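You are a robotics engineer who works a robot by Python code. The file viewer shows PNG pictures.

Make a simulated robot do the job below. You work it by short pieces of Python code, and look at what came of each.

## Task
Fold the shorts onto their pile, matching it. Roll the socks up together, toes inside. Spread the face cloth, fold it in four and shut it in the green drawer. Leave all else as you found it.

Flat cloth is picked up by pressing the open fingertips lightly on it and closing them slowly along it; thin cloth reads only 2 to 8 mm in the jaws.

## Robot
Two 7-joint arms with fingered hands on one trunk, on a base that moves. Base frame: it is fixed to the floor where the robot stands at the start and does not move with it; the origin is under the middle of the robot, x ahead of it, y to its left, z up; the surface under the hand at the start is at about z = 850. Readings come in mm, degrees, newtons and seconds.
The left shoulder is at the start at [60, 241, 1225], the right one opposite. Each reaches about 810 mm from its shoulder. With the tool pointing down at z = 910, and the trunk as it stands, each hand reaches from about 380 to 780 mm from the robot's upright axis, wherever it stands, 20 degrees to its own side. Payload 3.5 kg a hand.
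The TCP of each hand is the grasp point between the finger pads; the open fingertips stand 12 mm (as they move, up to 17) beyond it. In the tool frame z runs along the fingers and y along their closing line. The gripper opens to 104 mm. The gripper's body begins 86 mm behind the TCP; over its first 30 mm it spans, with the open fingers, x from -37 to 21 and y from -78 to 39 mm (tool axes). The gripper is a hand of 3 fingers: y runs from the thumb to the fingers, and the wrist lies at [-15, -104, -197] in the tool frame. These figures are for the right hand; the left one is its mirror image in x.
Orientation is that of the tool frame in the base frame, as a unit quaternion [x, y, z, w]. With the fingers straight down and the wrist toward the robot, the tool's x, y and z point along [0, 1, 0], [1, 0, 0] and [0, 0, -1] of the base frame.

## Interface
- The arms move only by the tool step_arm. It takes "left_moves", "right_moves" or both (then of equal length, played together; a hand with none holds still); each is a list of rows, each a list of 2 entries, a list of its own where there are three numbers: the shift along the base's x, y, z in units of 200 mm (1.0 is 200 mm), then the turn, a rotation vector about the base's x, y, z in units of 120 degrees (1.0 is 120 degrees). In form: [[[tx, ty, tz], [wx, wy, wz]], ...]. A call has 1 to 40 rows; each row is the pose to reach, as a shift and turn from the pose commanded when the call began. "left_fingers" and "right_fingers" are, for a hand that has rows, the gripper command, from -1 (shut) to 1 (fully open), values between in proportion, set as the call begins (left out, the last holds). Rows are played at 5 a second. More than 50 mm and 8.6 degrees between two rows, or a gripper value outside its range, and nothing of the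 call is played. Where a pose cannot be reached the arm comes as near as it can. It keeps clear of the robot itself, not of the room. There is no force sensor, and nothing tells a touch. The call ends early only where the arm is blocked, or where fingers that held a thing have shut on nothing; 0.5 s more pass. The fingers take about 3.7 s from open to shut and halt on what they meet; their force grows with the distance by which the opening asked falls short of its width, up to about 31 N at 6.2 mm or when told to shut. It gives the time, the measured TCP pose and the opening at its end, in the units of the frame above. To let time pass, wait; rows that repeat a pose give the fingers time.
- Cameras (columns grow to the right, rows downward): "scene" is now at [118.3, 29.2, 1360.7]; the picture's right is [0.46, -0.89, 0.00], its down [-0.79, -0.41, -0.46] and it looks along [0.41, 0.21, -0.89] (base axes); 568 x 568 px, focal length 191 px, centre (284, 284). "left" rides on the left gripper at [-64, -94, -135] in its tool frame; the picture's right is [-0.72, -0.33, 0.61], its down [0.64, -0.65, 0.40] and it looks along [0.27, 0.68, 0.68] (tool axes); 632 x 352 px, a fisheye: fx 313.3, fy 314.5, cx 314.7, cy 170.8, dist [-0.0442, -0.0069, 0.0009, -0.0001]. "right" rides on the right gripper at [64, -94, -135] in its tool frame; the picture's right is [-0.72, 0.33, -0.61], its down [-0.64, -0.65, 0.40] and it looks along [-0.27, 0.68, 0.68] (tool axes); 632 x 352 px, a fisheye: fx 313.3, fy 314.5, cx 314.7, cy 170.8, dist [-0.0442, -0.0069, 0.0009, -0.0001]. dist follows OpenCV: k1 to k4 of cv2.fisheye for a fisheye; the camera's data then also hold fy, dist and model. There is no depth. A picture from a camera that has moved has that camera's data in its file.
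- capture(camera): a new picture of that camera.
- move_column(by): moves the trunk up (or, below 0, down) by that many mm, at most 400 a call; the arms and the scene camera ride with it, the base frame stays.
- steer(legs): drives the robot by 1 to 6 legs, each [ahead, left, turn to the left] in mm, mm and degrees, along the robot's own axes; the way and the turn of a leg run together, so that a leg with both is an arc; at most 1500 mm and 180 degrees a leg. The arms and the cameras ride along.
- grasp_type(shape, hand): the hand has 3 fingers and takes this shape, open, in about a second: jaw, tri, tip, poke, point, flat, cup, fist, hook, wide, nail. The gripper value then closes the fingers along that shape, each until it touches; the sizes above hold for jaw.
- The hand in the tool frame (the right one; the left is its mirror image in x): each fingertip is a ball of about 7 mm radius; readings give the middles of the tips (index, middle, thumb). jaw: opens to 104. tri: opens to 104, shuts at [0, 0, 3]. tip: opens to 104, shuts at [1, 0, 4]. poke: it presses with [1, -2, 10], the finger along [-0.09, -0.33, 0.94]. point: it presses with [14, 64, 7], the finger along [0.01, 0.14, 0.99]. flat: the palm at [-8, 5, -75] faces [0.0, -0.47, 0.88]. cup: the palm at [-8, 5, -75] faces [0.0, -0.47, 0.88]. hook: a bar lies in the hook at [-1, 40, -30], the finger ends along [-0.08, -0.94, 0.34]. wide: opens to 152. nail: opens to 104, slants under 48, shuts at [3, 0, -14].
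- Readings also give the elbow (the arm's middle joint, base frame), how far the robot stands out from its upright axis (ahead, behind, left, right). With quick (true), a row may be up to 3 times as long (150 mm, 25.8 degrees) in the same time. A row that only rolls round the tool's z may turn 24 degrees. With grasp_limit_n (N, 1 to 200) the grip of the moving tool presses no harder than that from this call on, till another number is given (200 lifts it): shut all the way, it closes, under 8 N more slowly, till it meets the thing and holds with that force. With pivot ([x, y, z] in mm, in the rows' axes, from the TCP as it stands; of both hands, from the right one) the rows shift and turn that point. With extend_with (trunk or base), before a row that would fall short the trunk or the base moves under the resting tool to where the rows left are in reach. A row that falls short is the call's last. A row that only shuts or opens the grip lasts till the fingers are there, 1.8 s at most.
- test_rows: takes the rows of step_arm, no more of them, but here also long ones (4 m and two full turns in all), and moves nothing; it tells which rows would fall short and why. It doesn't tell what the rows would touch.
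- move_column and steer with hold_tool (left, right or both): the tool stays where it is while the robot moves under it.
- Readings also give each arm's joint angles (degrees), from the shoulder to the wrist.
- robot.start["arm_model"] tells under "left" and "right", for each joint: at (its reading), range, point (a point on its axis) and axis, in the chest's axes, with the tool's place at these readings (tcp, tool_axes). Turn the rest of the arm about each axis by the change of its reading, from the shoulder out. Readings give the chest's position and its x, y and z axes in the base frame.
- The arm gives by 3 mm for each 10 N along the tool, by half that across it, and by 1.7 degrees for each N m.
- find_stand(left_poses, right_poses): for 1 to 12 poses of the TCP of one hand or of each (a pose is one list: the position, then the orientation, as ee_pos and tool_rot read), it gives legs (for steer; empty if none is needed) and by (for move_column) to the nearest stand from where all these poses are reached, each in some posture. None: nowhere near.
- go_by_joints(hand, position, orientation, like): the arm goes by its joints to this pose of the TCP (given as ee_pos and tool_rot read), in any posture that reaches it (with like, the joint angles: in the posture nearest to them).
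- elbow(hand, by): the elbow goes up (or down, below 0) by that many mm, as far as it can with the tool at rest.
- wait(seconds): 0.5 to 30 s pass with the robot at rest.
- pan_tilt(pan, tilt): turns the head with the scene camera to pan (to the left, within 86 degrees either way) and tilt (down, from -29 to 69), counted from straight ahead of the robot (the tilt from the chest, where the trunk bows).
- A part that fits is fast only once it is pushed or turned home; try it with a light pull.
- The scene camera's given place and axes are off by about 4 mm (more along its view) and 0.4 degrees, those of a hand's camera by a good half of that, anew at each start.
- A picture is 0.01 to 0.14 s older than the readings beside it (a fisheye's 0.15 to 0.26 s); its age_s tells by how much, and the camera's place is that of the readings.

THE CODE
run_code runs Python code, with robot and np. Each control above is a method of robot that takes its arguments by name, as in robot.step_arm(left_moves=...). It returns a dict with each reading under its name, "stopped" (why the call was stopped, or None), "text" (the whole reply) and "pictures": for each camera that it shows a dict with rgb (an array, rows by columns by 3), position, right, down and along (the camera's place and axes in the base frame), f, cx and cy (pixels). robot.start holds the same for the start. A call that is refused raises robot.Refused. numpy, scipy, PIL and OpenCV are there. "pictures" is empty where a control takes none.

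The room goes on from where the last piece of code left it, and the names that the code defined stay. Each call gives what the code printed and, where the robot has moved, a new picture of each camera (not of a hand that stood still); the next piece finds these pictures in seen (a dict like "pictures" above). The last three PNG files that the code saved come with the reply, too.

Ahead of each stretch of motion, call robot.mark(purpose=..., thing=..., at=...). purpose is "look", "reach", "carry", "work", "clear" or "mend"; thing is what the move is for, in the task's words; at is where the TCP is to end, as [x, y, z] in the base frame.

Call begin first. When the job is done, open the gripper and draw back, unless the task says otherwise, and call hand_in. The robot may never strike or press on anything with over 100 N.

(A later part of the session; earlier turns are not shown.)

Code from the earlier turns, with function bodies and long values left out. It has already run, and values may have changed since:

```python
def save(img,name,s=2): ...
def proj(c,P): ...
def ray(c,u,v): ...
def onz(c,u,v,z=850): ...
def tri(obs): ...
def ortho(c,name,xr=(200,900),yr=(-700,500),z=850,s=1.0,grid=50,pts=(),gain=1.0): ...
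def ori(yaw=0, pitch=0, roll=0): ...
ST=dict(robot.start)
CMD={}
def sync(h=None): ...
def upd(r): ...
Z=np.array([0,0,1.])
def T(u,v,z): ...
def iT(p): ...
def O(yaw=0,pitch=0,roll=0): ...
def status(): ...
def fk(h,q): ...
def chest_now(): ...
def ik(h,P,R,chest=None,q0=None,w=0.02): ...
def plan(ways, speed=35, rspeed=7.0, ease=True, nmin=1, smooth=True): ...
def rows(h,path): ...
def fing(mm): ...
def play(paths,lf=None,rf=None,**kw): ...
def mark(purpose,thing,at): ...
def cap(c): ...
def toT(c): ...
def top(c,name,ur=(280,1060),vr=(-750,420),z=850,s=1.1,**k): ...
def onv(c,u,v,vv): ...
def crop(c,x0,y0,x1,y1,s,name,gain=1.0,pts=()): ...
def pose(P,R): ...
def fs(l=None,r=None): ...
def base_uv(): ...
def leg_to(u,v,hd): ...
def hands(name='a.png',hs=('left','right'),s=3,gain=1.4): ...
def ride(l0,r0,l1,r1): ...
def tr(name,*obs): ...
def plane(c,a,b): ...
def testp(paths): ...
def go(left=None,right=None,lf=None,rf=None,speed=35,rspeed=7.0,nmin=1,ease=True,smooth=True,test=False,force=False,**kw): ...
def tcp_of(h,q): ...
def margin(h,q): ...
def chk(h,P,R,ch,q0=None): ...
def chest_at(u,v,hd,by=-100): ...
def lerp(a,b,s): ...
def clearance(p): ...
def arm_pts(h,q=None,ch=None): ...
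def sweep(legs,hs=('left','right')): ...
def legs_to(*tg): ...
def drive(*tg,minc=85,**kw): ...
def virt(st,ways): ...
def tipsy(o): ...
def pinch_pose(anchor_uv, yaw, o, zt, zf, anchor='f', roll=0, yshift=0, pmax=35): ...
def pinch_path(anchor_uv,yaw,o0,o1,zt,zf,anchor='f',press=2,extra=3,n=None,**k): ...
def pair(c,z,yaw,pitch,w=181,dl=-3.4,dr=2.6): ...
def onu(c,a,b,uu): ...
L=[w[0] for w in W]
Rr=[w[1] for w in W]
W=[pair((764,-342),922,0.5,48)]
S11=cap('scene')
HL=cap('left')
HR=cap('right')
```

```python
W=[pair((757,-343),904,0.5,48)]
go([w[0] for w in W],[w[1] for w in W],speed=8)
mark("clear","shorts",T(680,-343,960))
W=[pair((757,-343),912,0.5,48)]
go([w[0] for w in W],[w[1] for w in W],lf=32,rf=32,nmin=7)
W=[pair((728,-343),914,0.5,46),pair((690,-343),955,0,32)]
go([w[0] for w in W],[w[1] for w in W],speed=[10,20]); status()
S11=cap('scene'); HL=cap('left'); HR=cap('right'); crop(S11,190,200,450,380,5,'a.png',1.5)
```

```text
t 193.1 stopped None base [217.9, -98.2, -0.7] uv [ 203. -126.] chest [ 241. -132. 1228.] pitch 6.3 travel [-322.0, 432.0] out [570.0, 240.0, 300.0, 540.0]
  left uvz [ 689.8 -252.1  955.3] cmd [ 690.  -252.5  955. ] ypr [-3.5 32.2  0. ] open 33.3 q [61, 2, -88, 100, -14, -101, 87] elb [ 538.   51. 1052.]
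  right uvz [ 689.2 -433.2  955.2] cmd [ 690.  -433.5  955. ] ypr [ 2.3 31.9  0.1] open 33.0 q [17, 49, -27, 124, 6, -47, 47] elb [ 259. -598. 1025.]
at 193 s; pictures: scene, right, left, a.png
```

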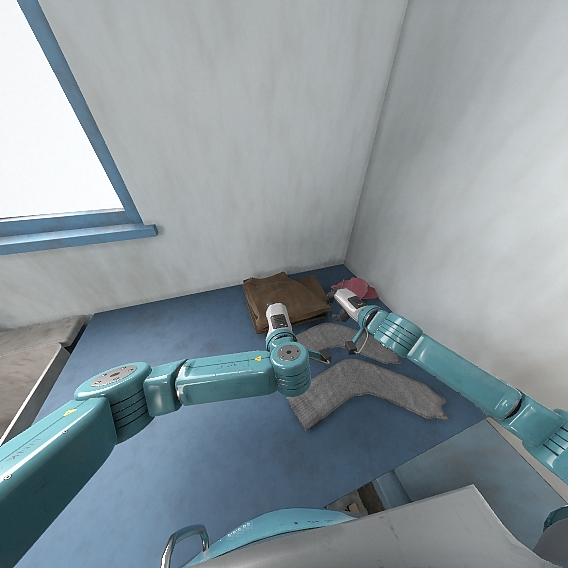

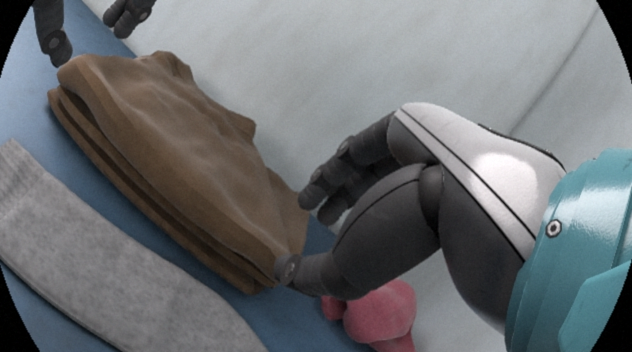

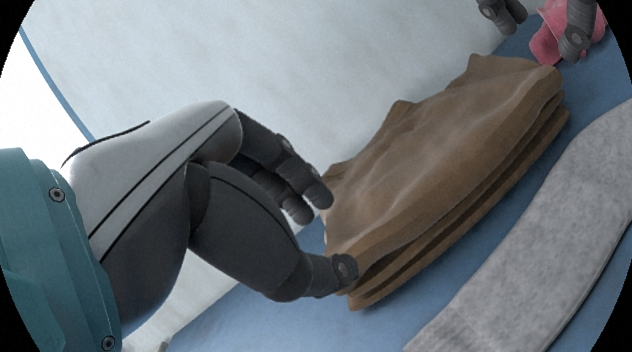

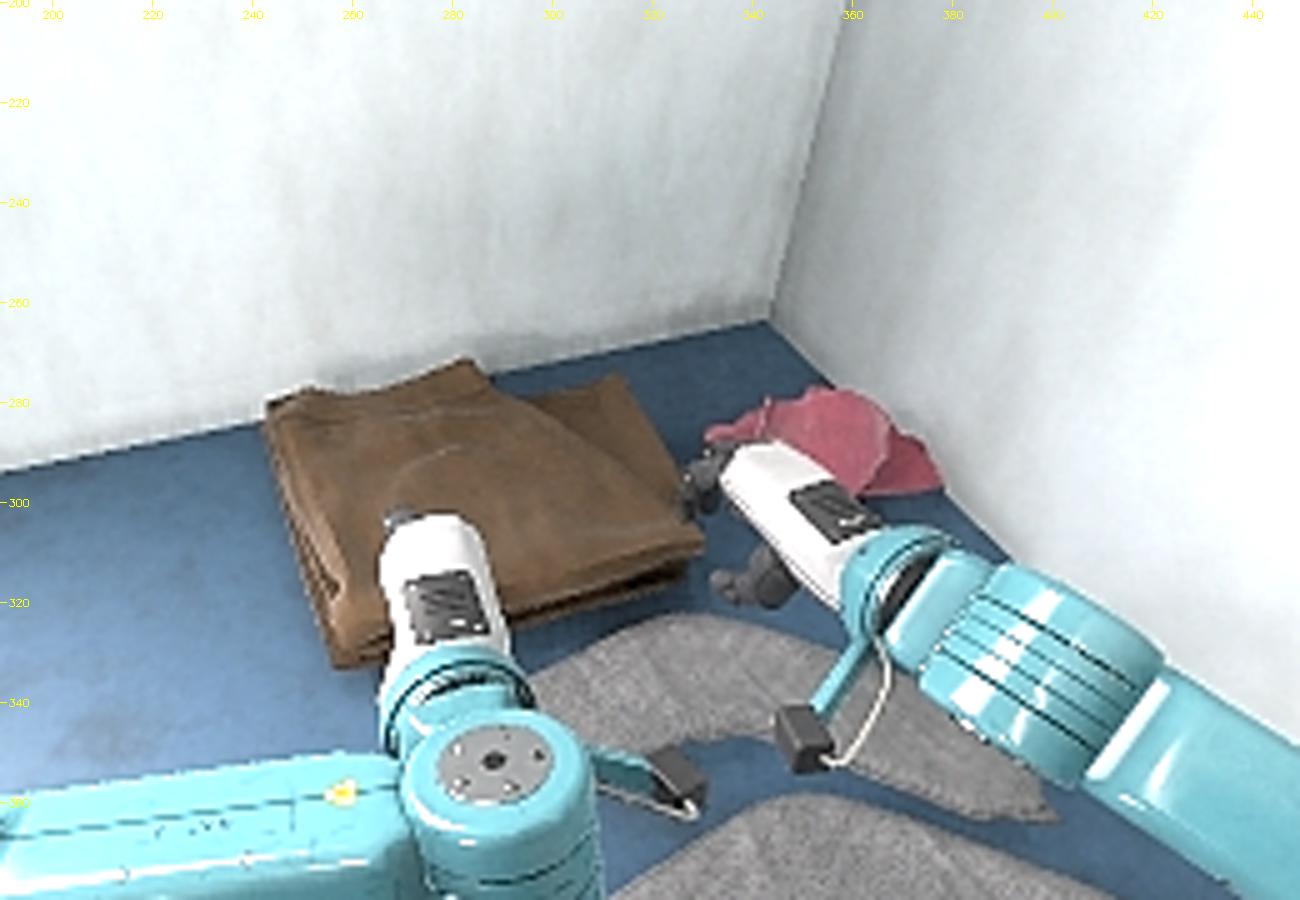

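```python
tr('waist R',(HR,255,125),(HL,402,100),(S11,283,271)); tr('front R',(HL,561,72),(S11,330,308)); tr('front L',(HR,57,72),(S11,257,326)); tr('hem',(HL,472,55),(S11,313,274)); tr('waist L',(HR,160,51),(S11,243,280))
mark("reach","socks",T(630,-250,864))
drive((165,-40,-6),(105,45,-3),minc=85)
upd(robot.pan_tilt(pan=-20,tilt=50));
S12=cap('scene'); HL=cap('left'); HR=cap('right')
top(S12,'a.png',ur=(320,1060),vr=(-720,-100),s=1.5,z=855,gain=1.3)
```

```text
waist R [ 974.  -368.6  910.4] [0.9 5.7 6.5]
front R [ 719.7 -453.8  905.9] [3.7 3.7]
front L [ 740.6 -197.7  884.3] [1.3 1.3]
hem [ 916.9 -480.5  906. ] [3.4 3.4]
waist L [ 966.2 -186.8  902.5] [5.6 5.6]
legs [[-48.5, 80.4, 2.2], [-66.5, 80.0, 3.0]] clear 116
t 195.4 stopped None base [91.0, 55.2, 4.7] uv [97. 43.] chest [ 142.   41. 1228.] pitch 6.4 travel [-322.0, 432.0] out [570.0, 240.0, 300.0, 540.0]
  left uvz [599.9 -37.6 955.1] cmd [599.9 -37.6 955.1] ypr [ 1.7 32.2  0.1] open 33.3 q [61, 2, -88, 100, -15, -101, 88] elb [ 420.  251. 1052.]
  right uvz [ 616.4 -218.3  955.5] cmd [ 616.4 -218.3  955.5] ypr [ 7.5 31.9  0.2] open 33.0 q [17, 49, -27, 124, 6, -46, 47] elb [ 203. -421. 1025.]
at 197 s; pictures: scene, right, left, a.png
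```

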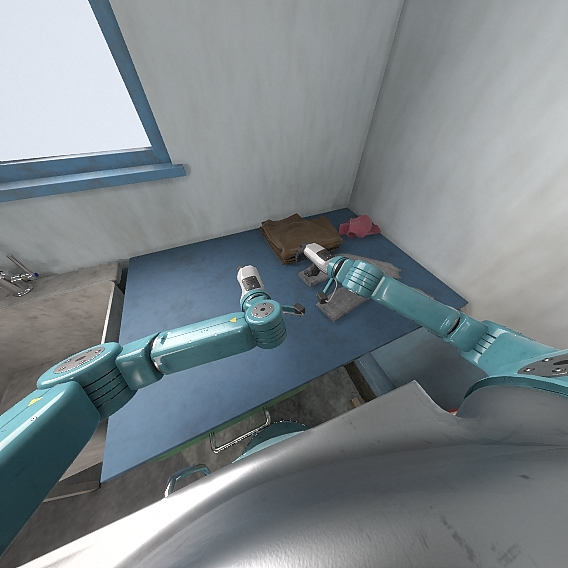

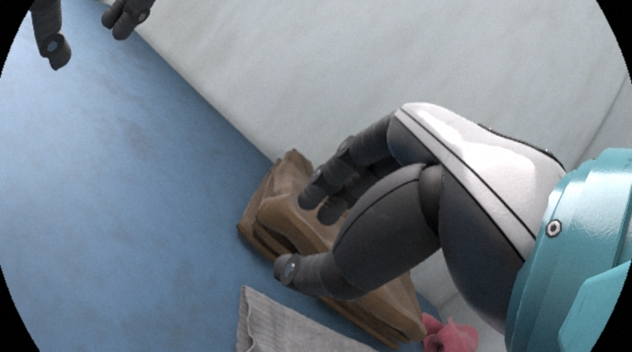

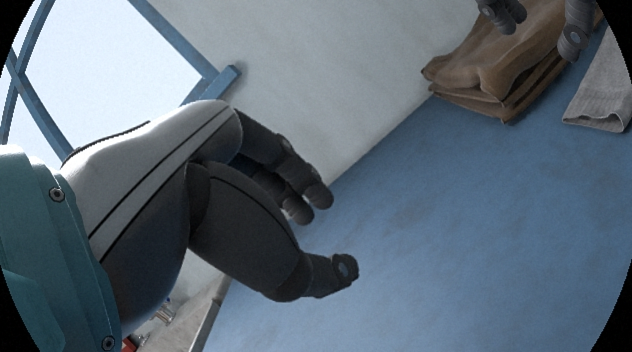

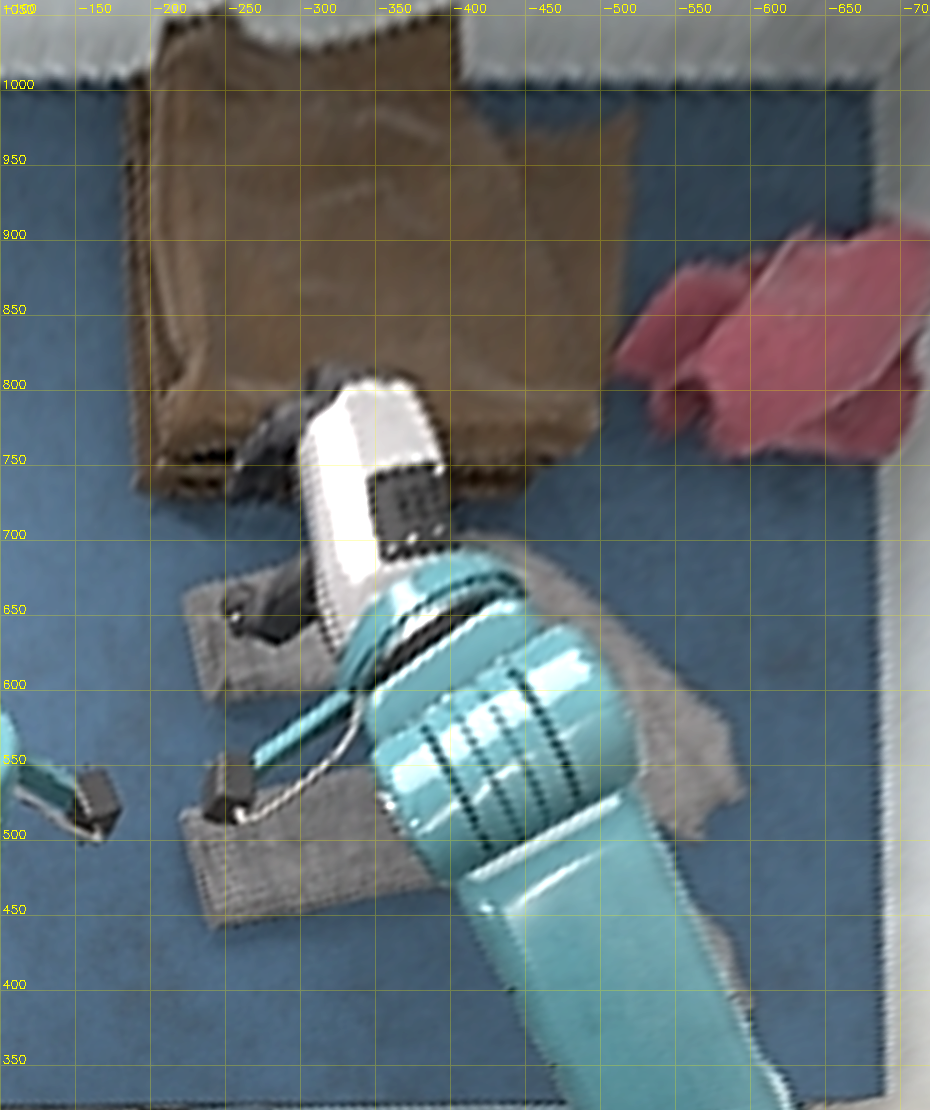

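```python
crop(HL,400,0,632,150,5,'c.png',1.5)
L=[(T(520,-200,945),O(-50,14)),(T(484,-252,905),O(-74,3))]; Rr=[(T(628,-262,945),O(62,12)),(T(630,-256,905),O(92,-1))]
go(L,Rr,test=True)
go(L,Rr,lf=36,rf=36,speed=[30,20]); status()
HL=cap('left'); HR=cap('right')
top(HL,'a.png',ur=(400,720),vr=(-400,-160),s=3,z=855,gain=1.2,grid=20); top(HR,'b.png',ur=(400,720),vr=(-400,-160),s=3,z=855,gain=1.3,grid=20)
```

```text
15 rows; every row is in reach
t 200.1 stopped None base [90.8, 55.4, 4.7] uv [97. 43.] chest [ 142.   42. 1227.] pitch 6.4 travel [-322.0, 432.0] out [610.0, 240.0, 310.0, 480.0]
  left uvz [ 483.3 -251.7  904.6] cmd [ 484. -252.  905.] ypr [-73.9   3.2  -0.2] open 36.2 q [73, -20, -89, 62, 57, -48, 16] elb [ 419.  138. 1119.]
  right uvz [ 629.1 -255.8  905.9] cmd [ 630. -256.  905.] ypr [92.3 -0.9 -0. ] open 36.2 q [70, 39, -61, 57, 103, -83, -84] elb [ 370. -382. 1126.]
at 200 s; pictures: scene, right, left, c.png, a.png, b.png
```

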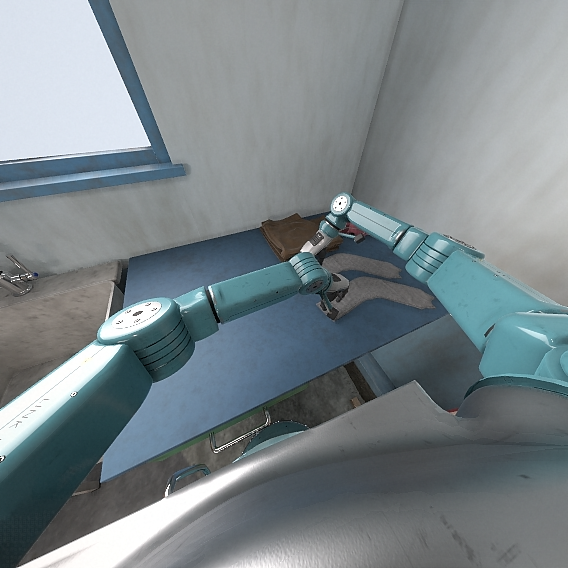

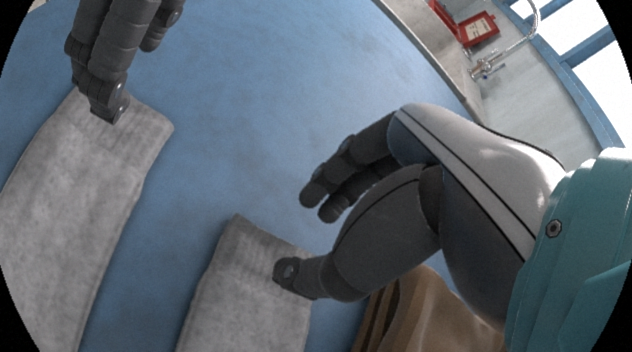

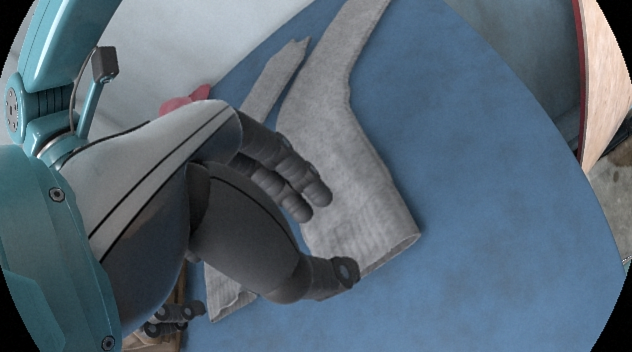

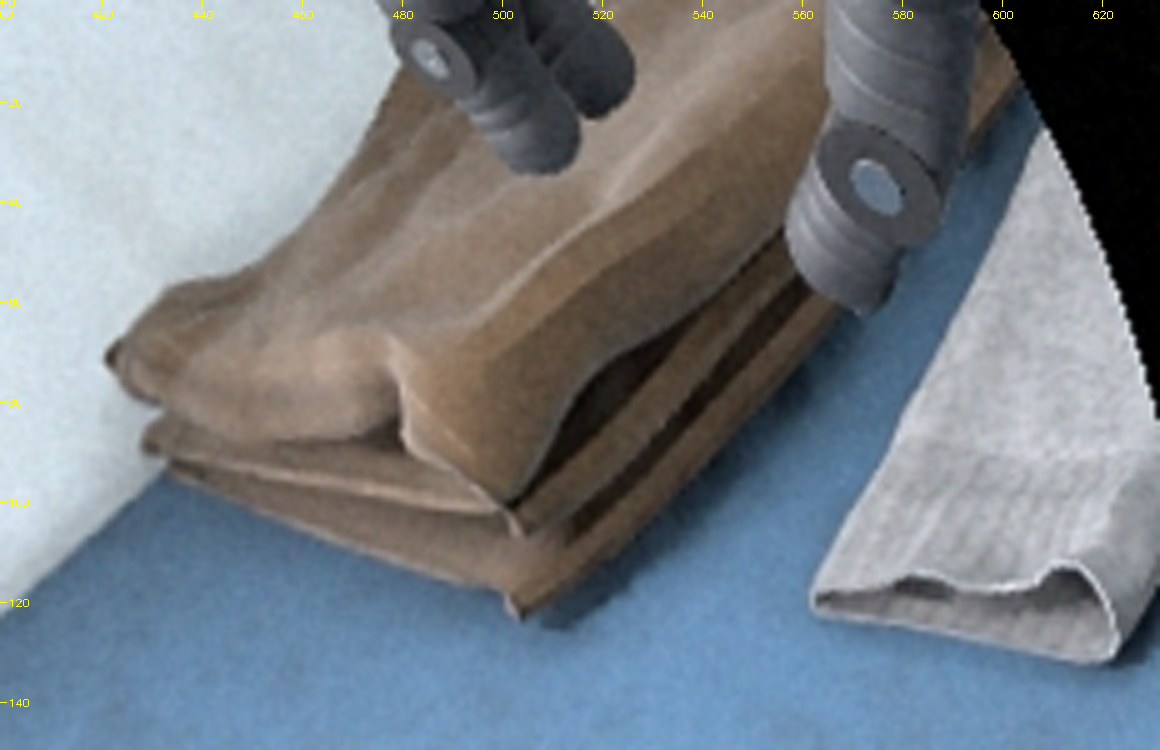

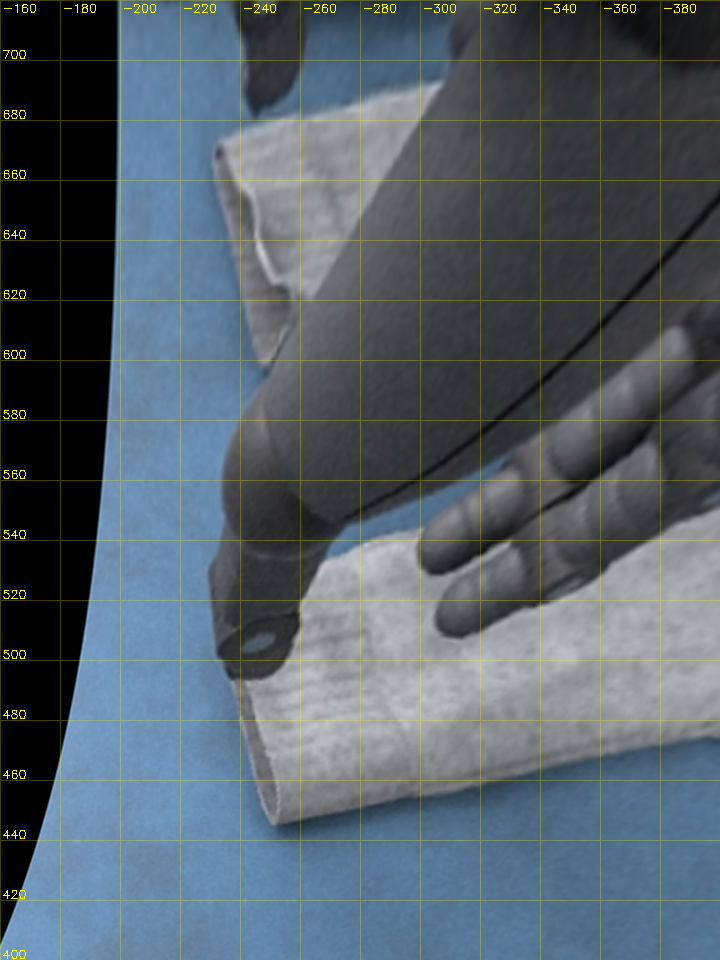

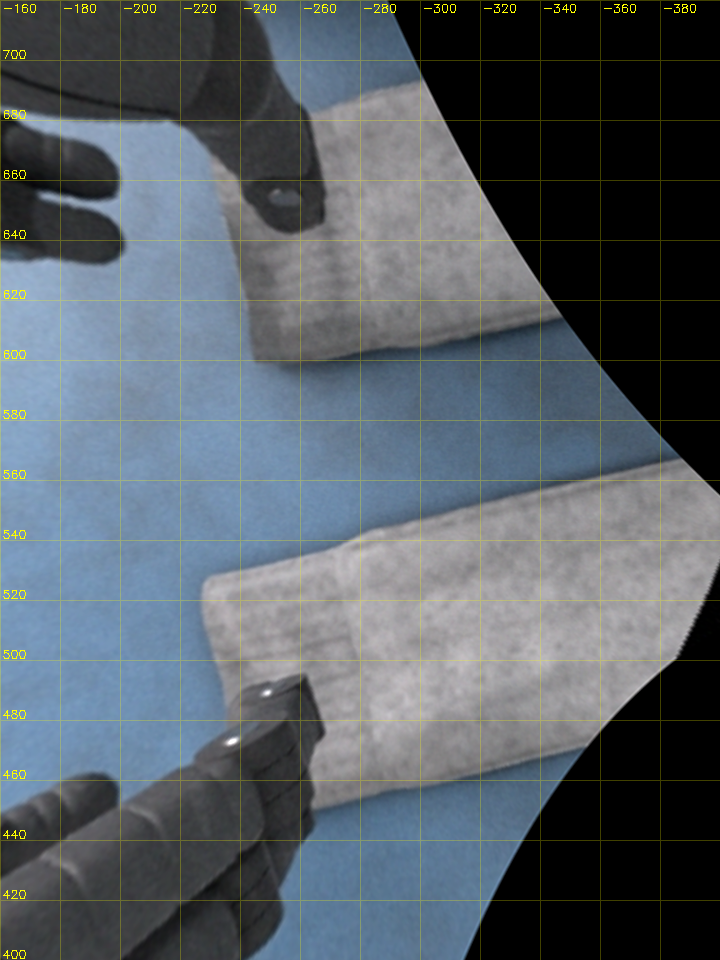

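```python
mark("work","shorts",T(752,-250,897))
w=[(T(700,-255,950),O(45,10)),(T(756,-250,935),O(15,16)),(T(757,-250,899),O(15,16))]
go(right=w,rf=12,speed=[30,25,12]); status()
w=[(T(757,-255,935),O(15,16)),(T(752,-415,935),O(5,20)),(T(752,-420,900),O(5,20))]
go(right=w,speed=[20,35,12]); status()
mark("reach","socks",T(634,-258,863))
go(right=[(T(745,-415,945),O(12,18)),(T(640,-275,940),O(80,3)),(T(634,-260,900),O(98,-1))],rf=36,speed=[20,35,20]); status()
HR=cap('right'); S12=cap('scene'); crop(S12,240,190,400,290,7,'a.png',1.5)
```

```text
t 204.1 stopped None base [90.8, 55.4, 4.7] uv [97. 43.] chest [ 142.   42. 1227.] pitch 6.4 travel [-322.0, 432.0] out [720.0, 240.0, 310.0, 490.0]
  left uvz [ 483.6 -251.7  904.8] cmd [ 484. -252.  905.] ypr [-73.8   3.2  -0.2] open 36.2 q [73, -20, -89, 62, 57, -48, 16] elb [ 419.  139. 1119.]
  right uvz [ 756.6 -249.3  899.2] cmd [ 757. -250.  899.] ypr [15.1 15.9  0.2] open 12.2 q [63, 42, -65, 72, 54, -32, 16] elb [ 349. -391. 1101.]
t 207.3 stopped None base [90.8, 55.4, 4.7] uv [97. 43.] chest [ 141.   42. 1228.] pitch 6.3 travel [-322.0, 432.0] out [720.0, 240.0, 310.0, 540.0]
  left uvz [ 483.5 -251.8  904.9] cmd [ 484. -252.  905.] ypr [-73.8   3.2  -0.2] open 36.2 q [73, -20, -89, 62, 57, -48, 16] elb [ 419.  138. 1119.]
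  right uvz [ 751.  -420.   900.4] cmd [ 752. -420.  900.] ypr [ 4.9 19.8 -0. ] open 13.1 q [61, 51, -61, 58, 81, -22, -11] elb [ 316. -426. 1114.]
t 211.7 stopped None base [90.8, 55.4, 4.7] uv [97. 43.] chest [ 142.   42. 1228.] pitch 6.4 travel [-322.0, 432.0] out [620.0, 240.0, 310.0, 460.0]
  left uvz [ 483.7 -251.7  904.8] cmd [ 484. -252.  905.] ypr [-73.8   3.2  -0.2] open 36.2 q [73, -20, -89, 62, 57, -48, 16] elb [ 419.  138. 1119.]
  right uvz [ 633.4 -258.9  900. ] cmd [ 634. -260.  900.] ypr [98.1 -0.6  0.1] open 34.6 q [72, 35, -62, 48, 103, -88, -94] elb [ 385. -363. 1128.]
at 212 s; pictures: scene, right, a.png
```

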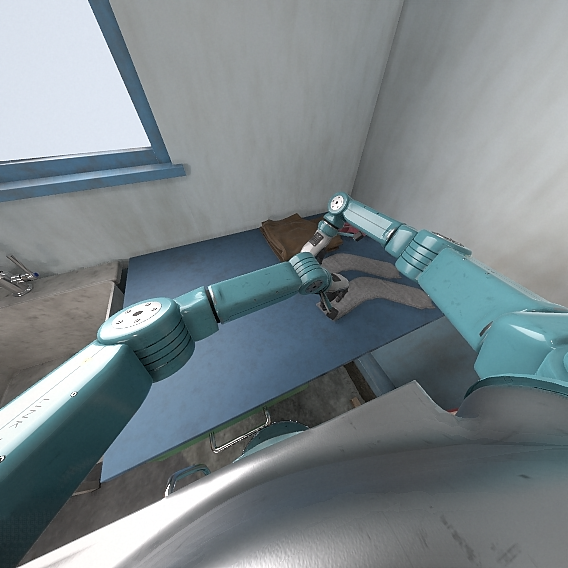

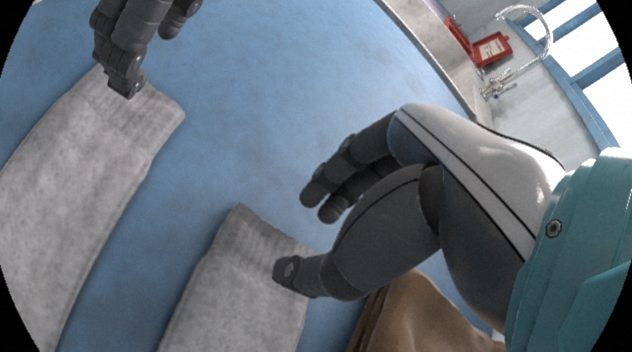

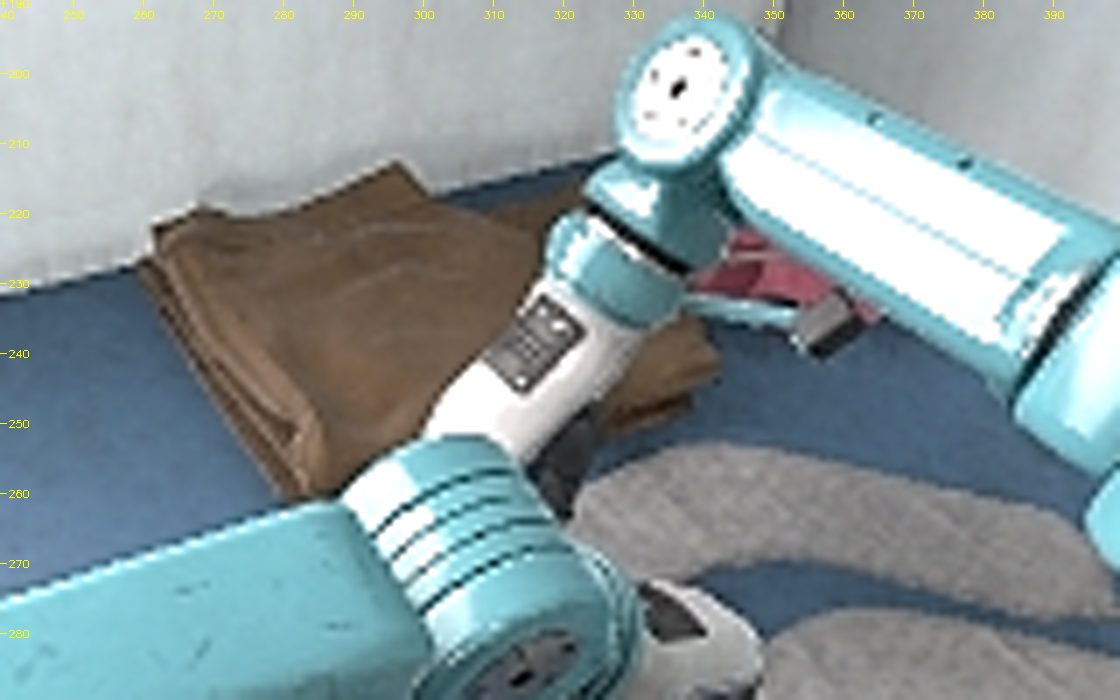

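```python
aL=(497,-279); aR=(642,-279)
sL=pinch_pose(aL,-75,36,852.5,854); sR=pinch_pose(aR,98,35,855,851,'t')
go([(sL[0]+15*Z,sL[1]),(sL[0]-1.5*Z,sL[1])],[(sR[0]+15*Z,sR[1]),(sR[0]-1.5*Z,sR[1])],speed=12); status()
pl=pinch_path(aL,-75,36,2,852.5,854.5,n=6,pmax=12); pr=pinch_path(aR,98,35,2,855,851,'t',n=6,pmax=12)
play({'left':pl,'right':pr},lf=0,rf=0); status()
mark("carry","socks",T(680,185,875))
go([(CMD['left'][0]+T(0,30,16),O(-75,8))],[(CMD['right'][0]+T(0,30,16),O(98,-8))],speed=10); status(); hands(s=2.5)
```

```text
t 213.2 stopped None base [90.8, 55.4, 4.7] uv [97. 43.] chest [ 141.   42. 1228.] pitch 6.3 travel [-322.0, 432.0] out [620.0, 240.0, 310.0, 440.0]
  left uvz [ 489.9 -254.5  863.5] cmd [ 490.6 -255.2  862.3] ypr [-74.8   3.1  -0.2] open 36.2 q [69, -23, -90, 53, 59, -43, 8] elb [ 403.  126. 1101.]
  right uvz [ 637.4 -253.4  863.3] cmd [ 638.5 -254.1  862. ] ypr [98.3 -3.3 -0.1] open 34.6 q [70, 31, -63, 44, 99, -85, -96] elb [ 390. -347. 1116.]
t 215.5 stopped None base [90.8, 55.4, 4.7] uv [97. 43.] chest [ 141.   42. 1228.] pitch 6.3 travel [-322.0, 432.0] out [620.0, 240.0, 310.0, 450.0]
  left uvz [ 494.3 -274.6  865.3] cmd [ 495.9 -274.9  862.8] ypr [-75.1  11.5   0.1] open 0.0 q [66, -22, -90, 53, 54, -34, 8] elb [ 399.  131. 1089.]
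  right uvz [ 639.5 -265.5  862.1] cmd [ 640.2 -266.3  860.7] ypr [ 98.  -10.2  -0.1] open 0.0 q [72, 33, -68, 48, 97, -82, -92] elb [ 389. -353. 1123.]
t 217.3 stopped None base [90.8, 55.4, 4.7] uv [97. 43.] chest [ 142.   42. 1227.] pitch 6.4 travel [-322.0, 432.0] out [630.0, 240.0, 310.0, 450.0]
  left uvz [ 495.1 -244.3  879. ] cmd [ 495.9 -244.9  878.8] ypr [-75.1   8.   -0.2] open 0.0 q [70, -16, -91, 63, 55, -40, 13] elb [ 420.  158. 1098.]
  right uvz [ 639.9 -236.6  877.3] cmd [ 640.2 -236.3  876.7] ypr [98.  -8.2  0.1] open 0.0 q [72, 32, -67, 53, 97, -82, -87] elb [ 392. -351. 1124.]
at 218 s; pictures: scene, right, left, a.png
```

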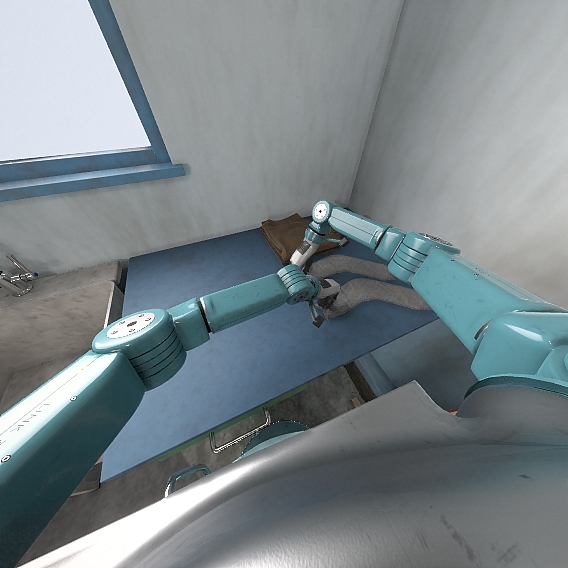

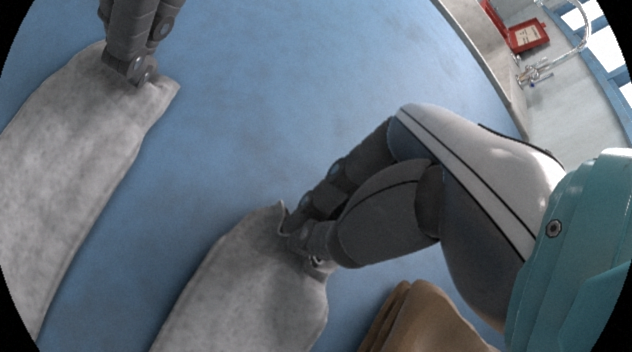

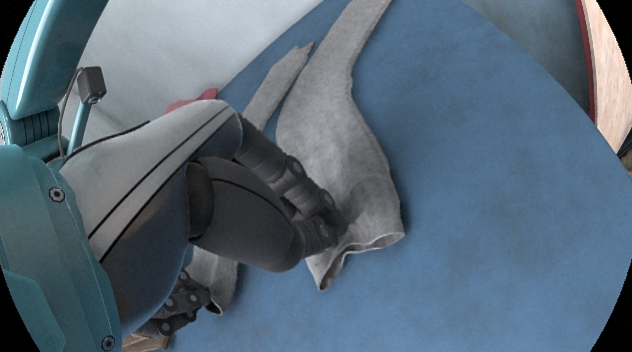

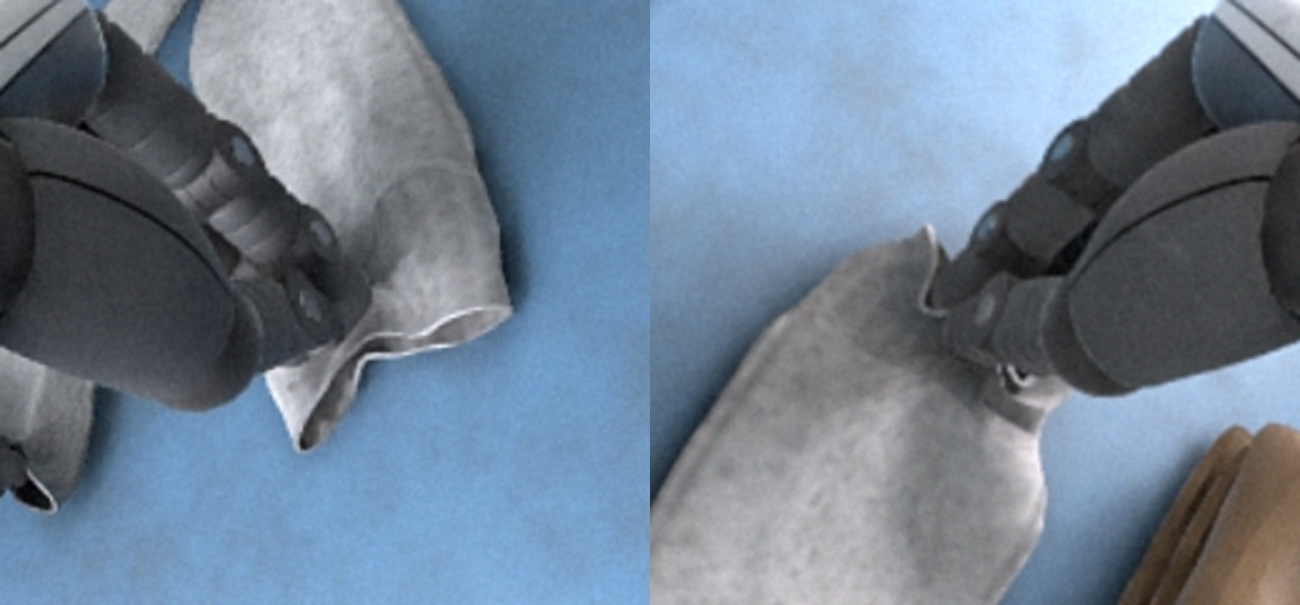

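```python
HL=cap('left'); HR=cap('right')
print(ST['left_fingertips'],ST['right_fingertips'])
top(HL,'a.png',ur=(400,720),vr=(-400,-160),s=3,z=855,gain=1.2,grid=20); crop(HR,60,0,260,150,5,'b.png',1.4)
```

```text
[[-5.8, -3.6, 1.5], [10.9, -2.3, 3.2], [1.9, -2.6, 1.5]] [[5.7, 2.5, 4.3], [-10.9, 0.9, 4.0], [-0.9, -5.2, 3.5]]
at 218 s; pictures: a.png, b.png
```

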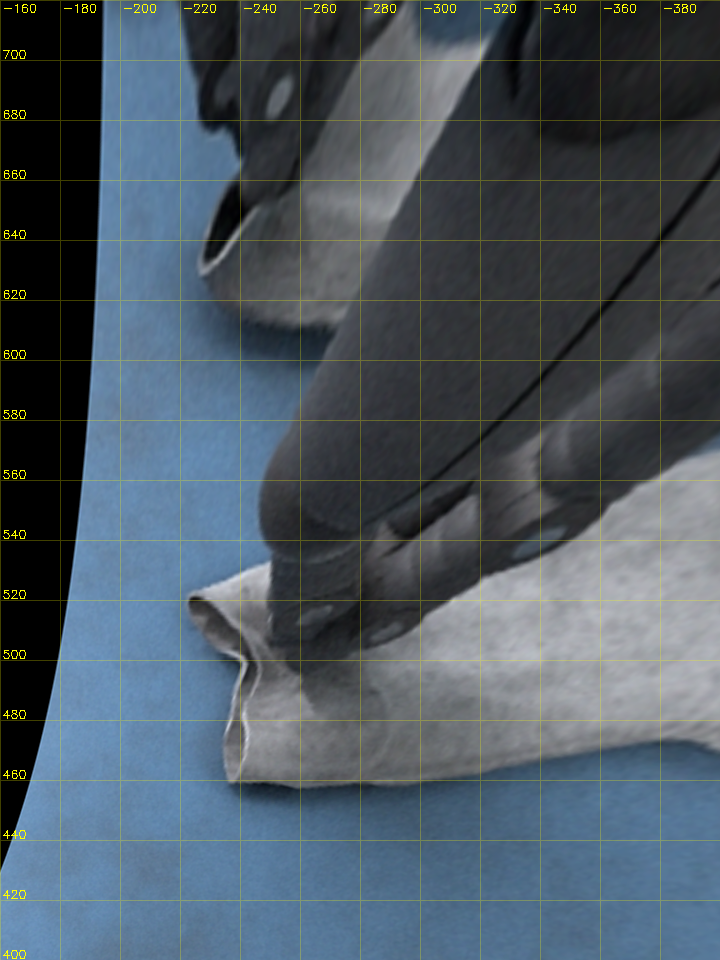

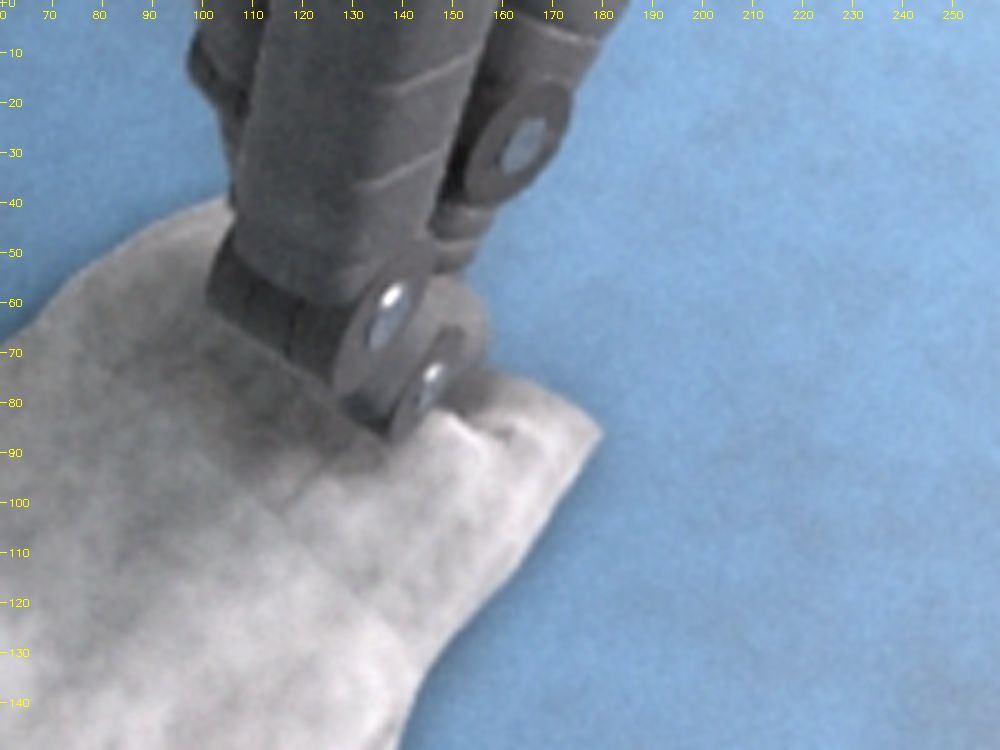

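```python
mark("mend","socks",T(499,-278,863))
aL=(499,-278)
sL=pinch_pose(aL,-75,56,854,854,'m')
go(left=[(sL[0]+22*Z,sL[1])],lf=56,nmin=9)
go(left=[(sL[0]-2.5*Z,sL[1])],speed=10); status()
pl=pinch_path(aL,-75,56,2,854,854,'m',n=10,pmax=3,press=3)
play({'left':pl},lf=0); status(); print(ST['left_fingertips'])
mark("carry","socks",T(540,175,875))
go(left=[(CMD['left'][0]+T(0,22,14),O(-75,6))],speed=10); status(); print(ST['left_fingertips']); hands(s=2.5)
```

```text
Traceback (most recent call last):
  File "code70", line 5, in <module>
    go(left=[(sL[0]+22*Z,sL[1])],lf=56,nmin=9)
    ~~^^^^^^^^^^^^^^^^^^^^^^^^^^^^^^^^^^^^^^^^
  File "code32", line 11, in go
    if not t.startswith('every row is in reach'): raise RuntimeError(t.split('\n')[0])
                                                  ^^^^^^^^^^^^^^^^^^^^^^^^^^^^^^^^^^^^
RuntimeError: left hand would fall short: row 6, 7, 8, 9 (row 6: joint 2 at its end (1 is at the shoulder); short by 5.0 mm and 1.0 degrees; no clear posture reaches the last pose from here; it does with the base 0.0 mm ahead and -100.0 to the left; it does with the tool turned by [-6.0, -14.0, 0.0] degrees about the base axes; with extend_with the robot looks for a place from which the rows are in reach)
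at 218 s; pictures: scene
```

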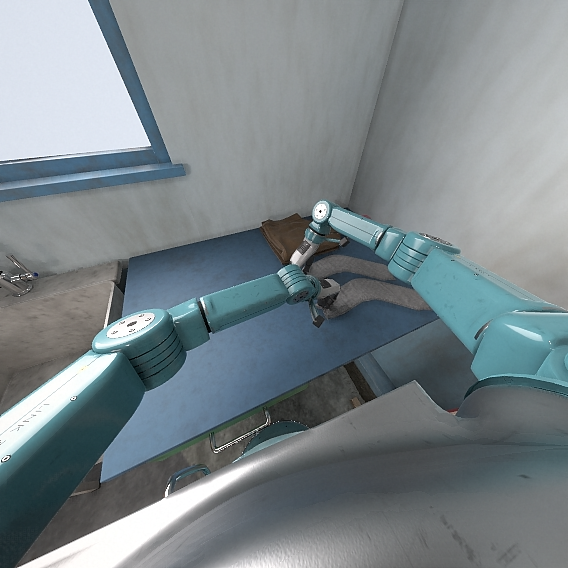

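```python
aL=(498,-274)
for yaw,roll in [(-75,15),(-75,-15),(-88,12),(-88,-12),(-88,0)]:
    sL=pinch_pose(aL,yaw,56,854,854,'m',roll=roll); print(yaw,roll,end=' '); go(left=[(sL[0]+22*Z,sL[1]),(sL[0]-3*Z,sL[1])],test=True)
```

```text
-75 15 4 rows; left hand would fall short: row 2, 3, 4 (row 2: joint 2 at its end (1 is at the shoulder); short by 6.0 mm and 3.0 degrees; no clear posture reaches the last pose from here; it does with the base 0.0 mm ahead and -100.0 to the left; it does with the tool turned by [-13.0, -6.0, -4.0] degrees about the base axes; with extend_with the robot looks for a place from which the rows are in reach)
-75 -15 4 rows; left hand would fall short: row 2, 3, 4 (row 2: joint 2 at its end (1 is at the shoulder); short by 7.0 mm and 3.0 degrees; the last pose is in reach with the trunk moved by -150.0 mm; with extend_with the robot looks for a place from which the rows are in reach)
-88 12 4 rows; left hand would fall short: row 2, 3, 4 (row 2: joint 2 at its end (1 is at the shoulder); short by 5.0 mm and 2.0 degrees; no clear posture reaches the last pose from here; it does with the base 0.0 mm ahead and -100.0 to the left; it does with the tool turned by [-8.0, -12.0, -2.0] degrees about the base axes; with extend_with the robot looks for a place from which the rows are in reach)
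-88 -12 5 rows; left hand would fall short: row 2, 3, 4, 5 (row 2: joint 2 at its end (1 is at the shoulder); short by 5.0 mm and 2.0 degrees; no clear posture reaches the last pose from here; it does with the base 71.0 mm ahead and -71.0 to the left; it does with the tool turned by [-17.0, -24.0, 5.0] degrees about the base axes; with extend_with the robot looks for a place from which the rows are in reach)
-88 0 4 rows; left hand would fall short: row 2, 3, 4 (row 2: joint 2 at its end (1 is at the shoulder); short by 8.0 mm and 3.0 degrees; no clear posture reaches the last pose from here; it does with the base 0.0 mm ahead and -100.0 to the left; it does with the tool turned by [-17.0, -24.0, 0.0] degrees about the base axes; with extend_with the robot looks for a place from which the rows are in reach)
at 218 s; pictures: scene
```

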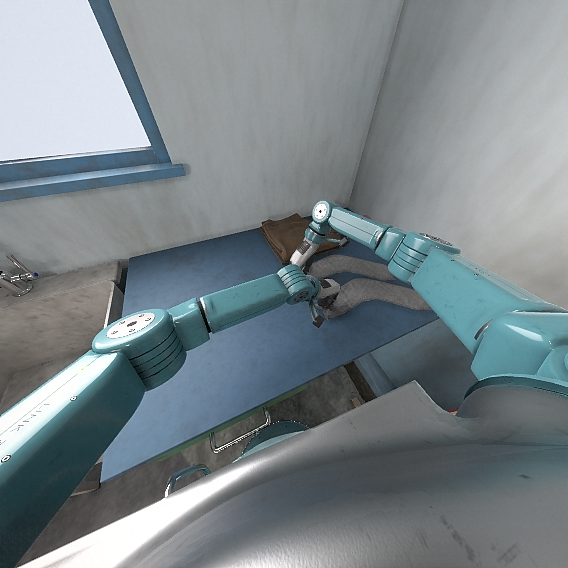

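```python
mark("carry","socks",T(540,175,866))
go(left=[(T(492,-254,872),O(-75,6)),(T(492,-254,863),O(-75,6))],speed=7); status()
go([(T(494,-180,863),O(-75,6))],[(T(642,-165,874),O(98,-8))],speed=14); status()
S12=cap('scene'); HL=cap('left'); HR=cap('right')
```

```text
t 219.0 stopped None base [90.7, 55.4, 4.7] uv [97. 43.] chest [ 142.   42. 1227.] pitch 6.4 travel [-322.0, 432.0] out [630.0, 240.0, 310.0, 450.0]
  left uvz [ 491.6 -253.9  864.9] cmd [ 492. -254.  863.] ypr [-75.2   6.2  -0. ] open 0.0 q [69, -20, -91, 57, 57, -40, 10] elb [ 409.  139. 1097.]
  right uvz [ 639.6 -236.5  877.1] cmd [ 640.2 -236.3  876.7] ypr [98.  -8.2  0.1] open 0.0 q [72, 32, -67, 53, 97, -82, -87] elb [ 392. -351. 1124.]
t 221.6 stopped None base [90.8, 55.4, 4.7] uv [97. 43.] chest [ 141.   42. 1228.] pitch 6.3 travel [-322.0, 432.0] out [630.0, 240.0, 300.0, 420.0]
  left uvz [ 493.3 -179.9  864.9] cmd [ 494. -180.  863.] ypr [-75.2   6.4   0. ] open 0.0 q [69, -4, -92, 79, 51, -43, 17] elb [ 436.  220. 1087.]
  right uvz [ 642.  -165.3  873.4] cmd [ 642. -165.  874.] ypr [97.9 -7.8 -0.1] open 0.0 q [72, 27, -70, 56, 96, -78, -79] elb [ 403. -324. 1119.]
at 222 s; pictures: scene, right, left
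```

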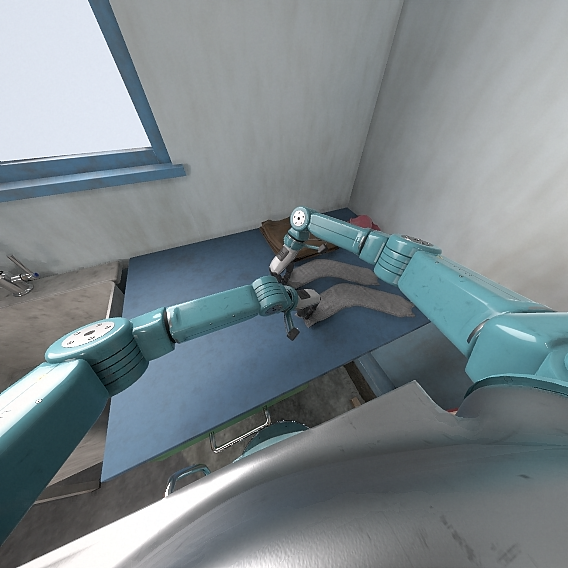

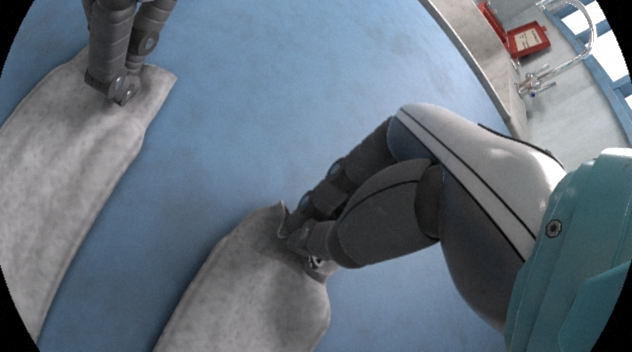

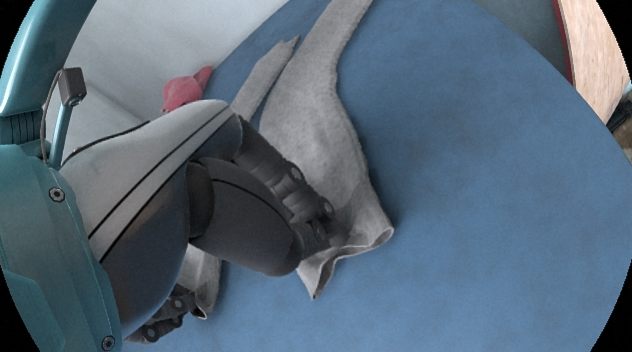

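```python
go([(T(500,-45,863.5),O(-78,6))],[(T(650,-30,874),O(90,-8))],speed=24)
u,v,hd=base_uv(); drive(u+33,v+222,hd)
upd(robot.pan_tilt(pan=-20,tilt=58));
S12=cap('scene'); HL=cap('left'); HR=cap('right'); top(S12,'a.png',ur=(320,900),vr=(-350,360),s=1.6,z=855,gain=1.3)
```

```text
legs [[22.1, 223.3, 0.0]] clear 315
t 225.6 stopped None base [97.9, 282.8, 4.6] uv [134. 268.] chest [ 175.  267. 1228.] pitch 6.3 travel [-322.0, 432.0] out [620.0, 240.0, 380.0, 350.0]
  left uvz [532.6 178.4 864.9] cmd [532.6 178.4 864.9] ypr [-78.1   6.    0.1] open 0.0 q [71, 22, -93, 101, 56, -40, 12] elb [ 474.  575. 1098.]
  right uvz [683.2 191.9 873.9] cmd [683.2 191.9 873.9] ypr [89.7 -8.   0. ] open 0.0 q [72, 12, -71, 54, 88, -70, -59] elb [ 459.  -25. 1113.]
at 228 s; pictures: scene, right, left, a.png
```

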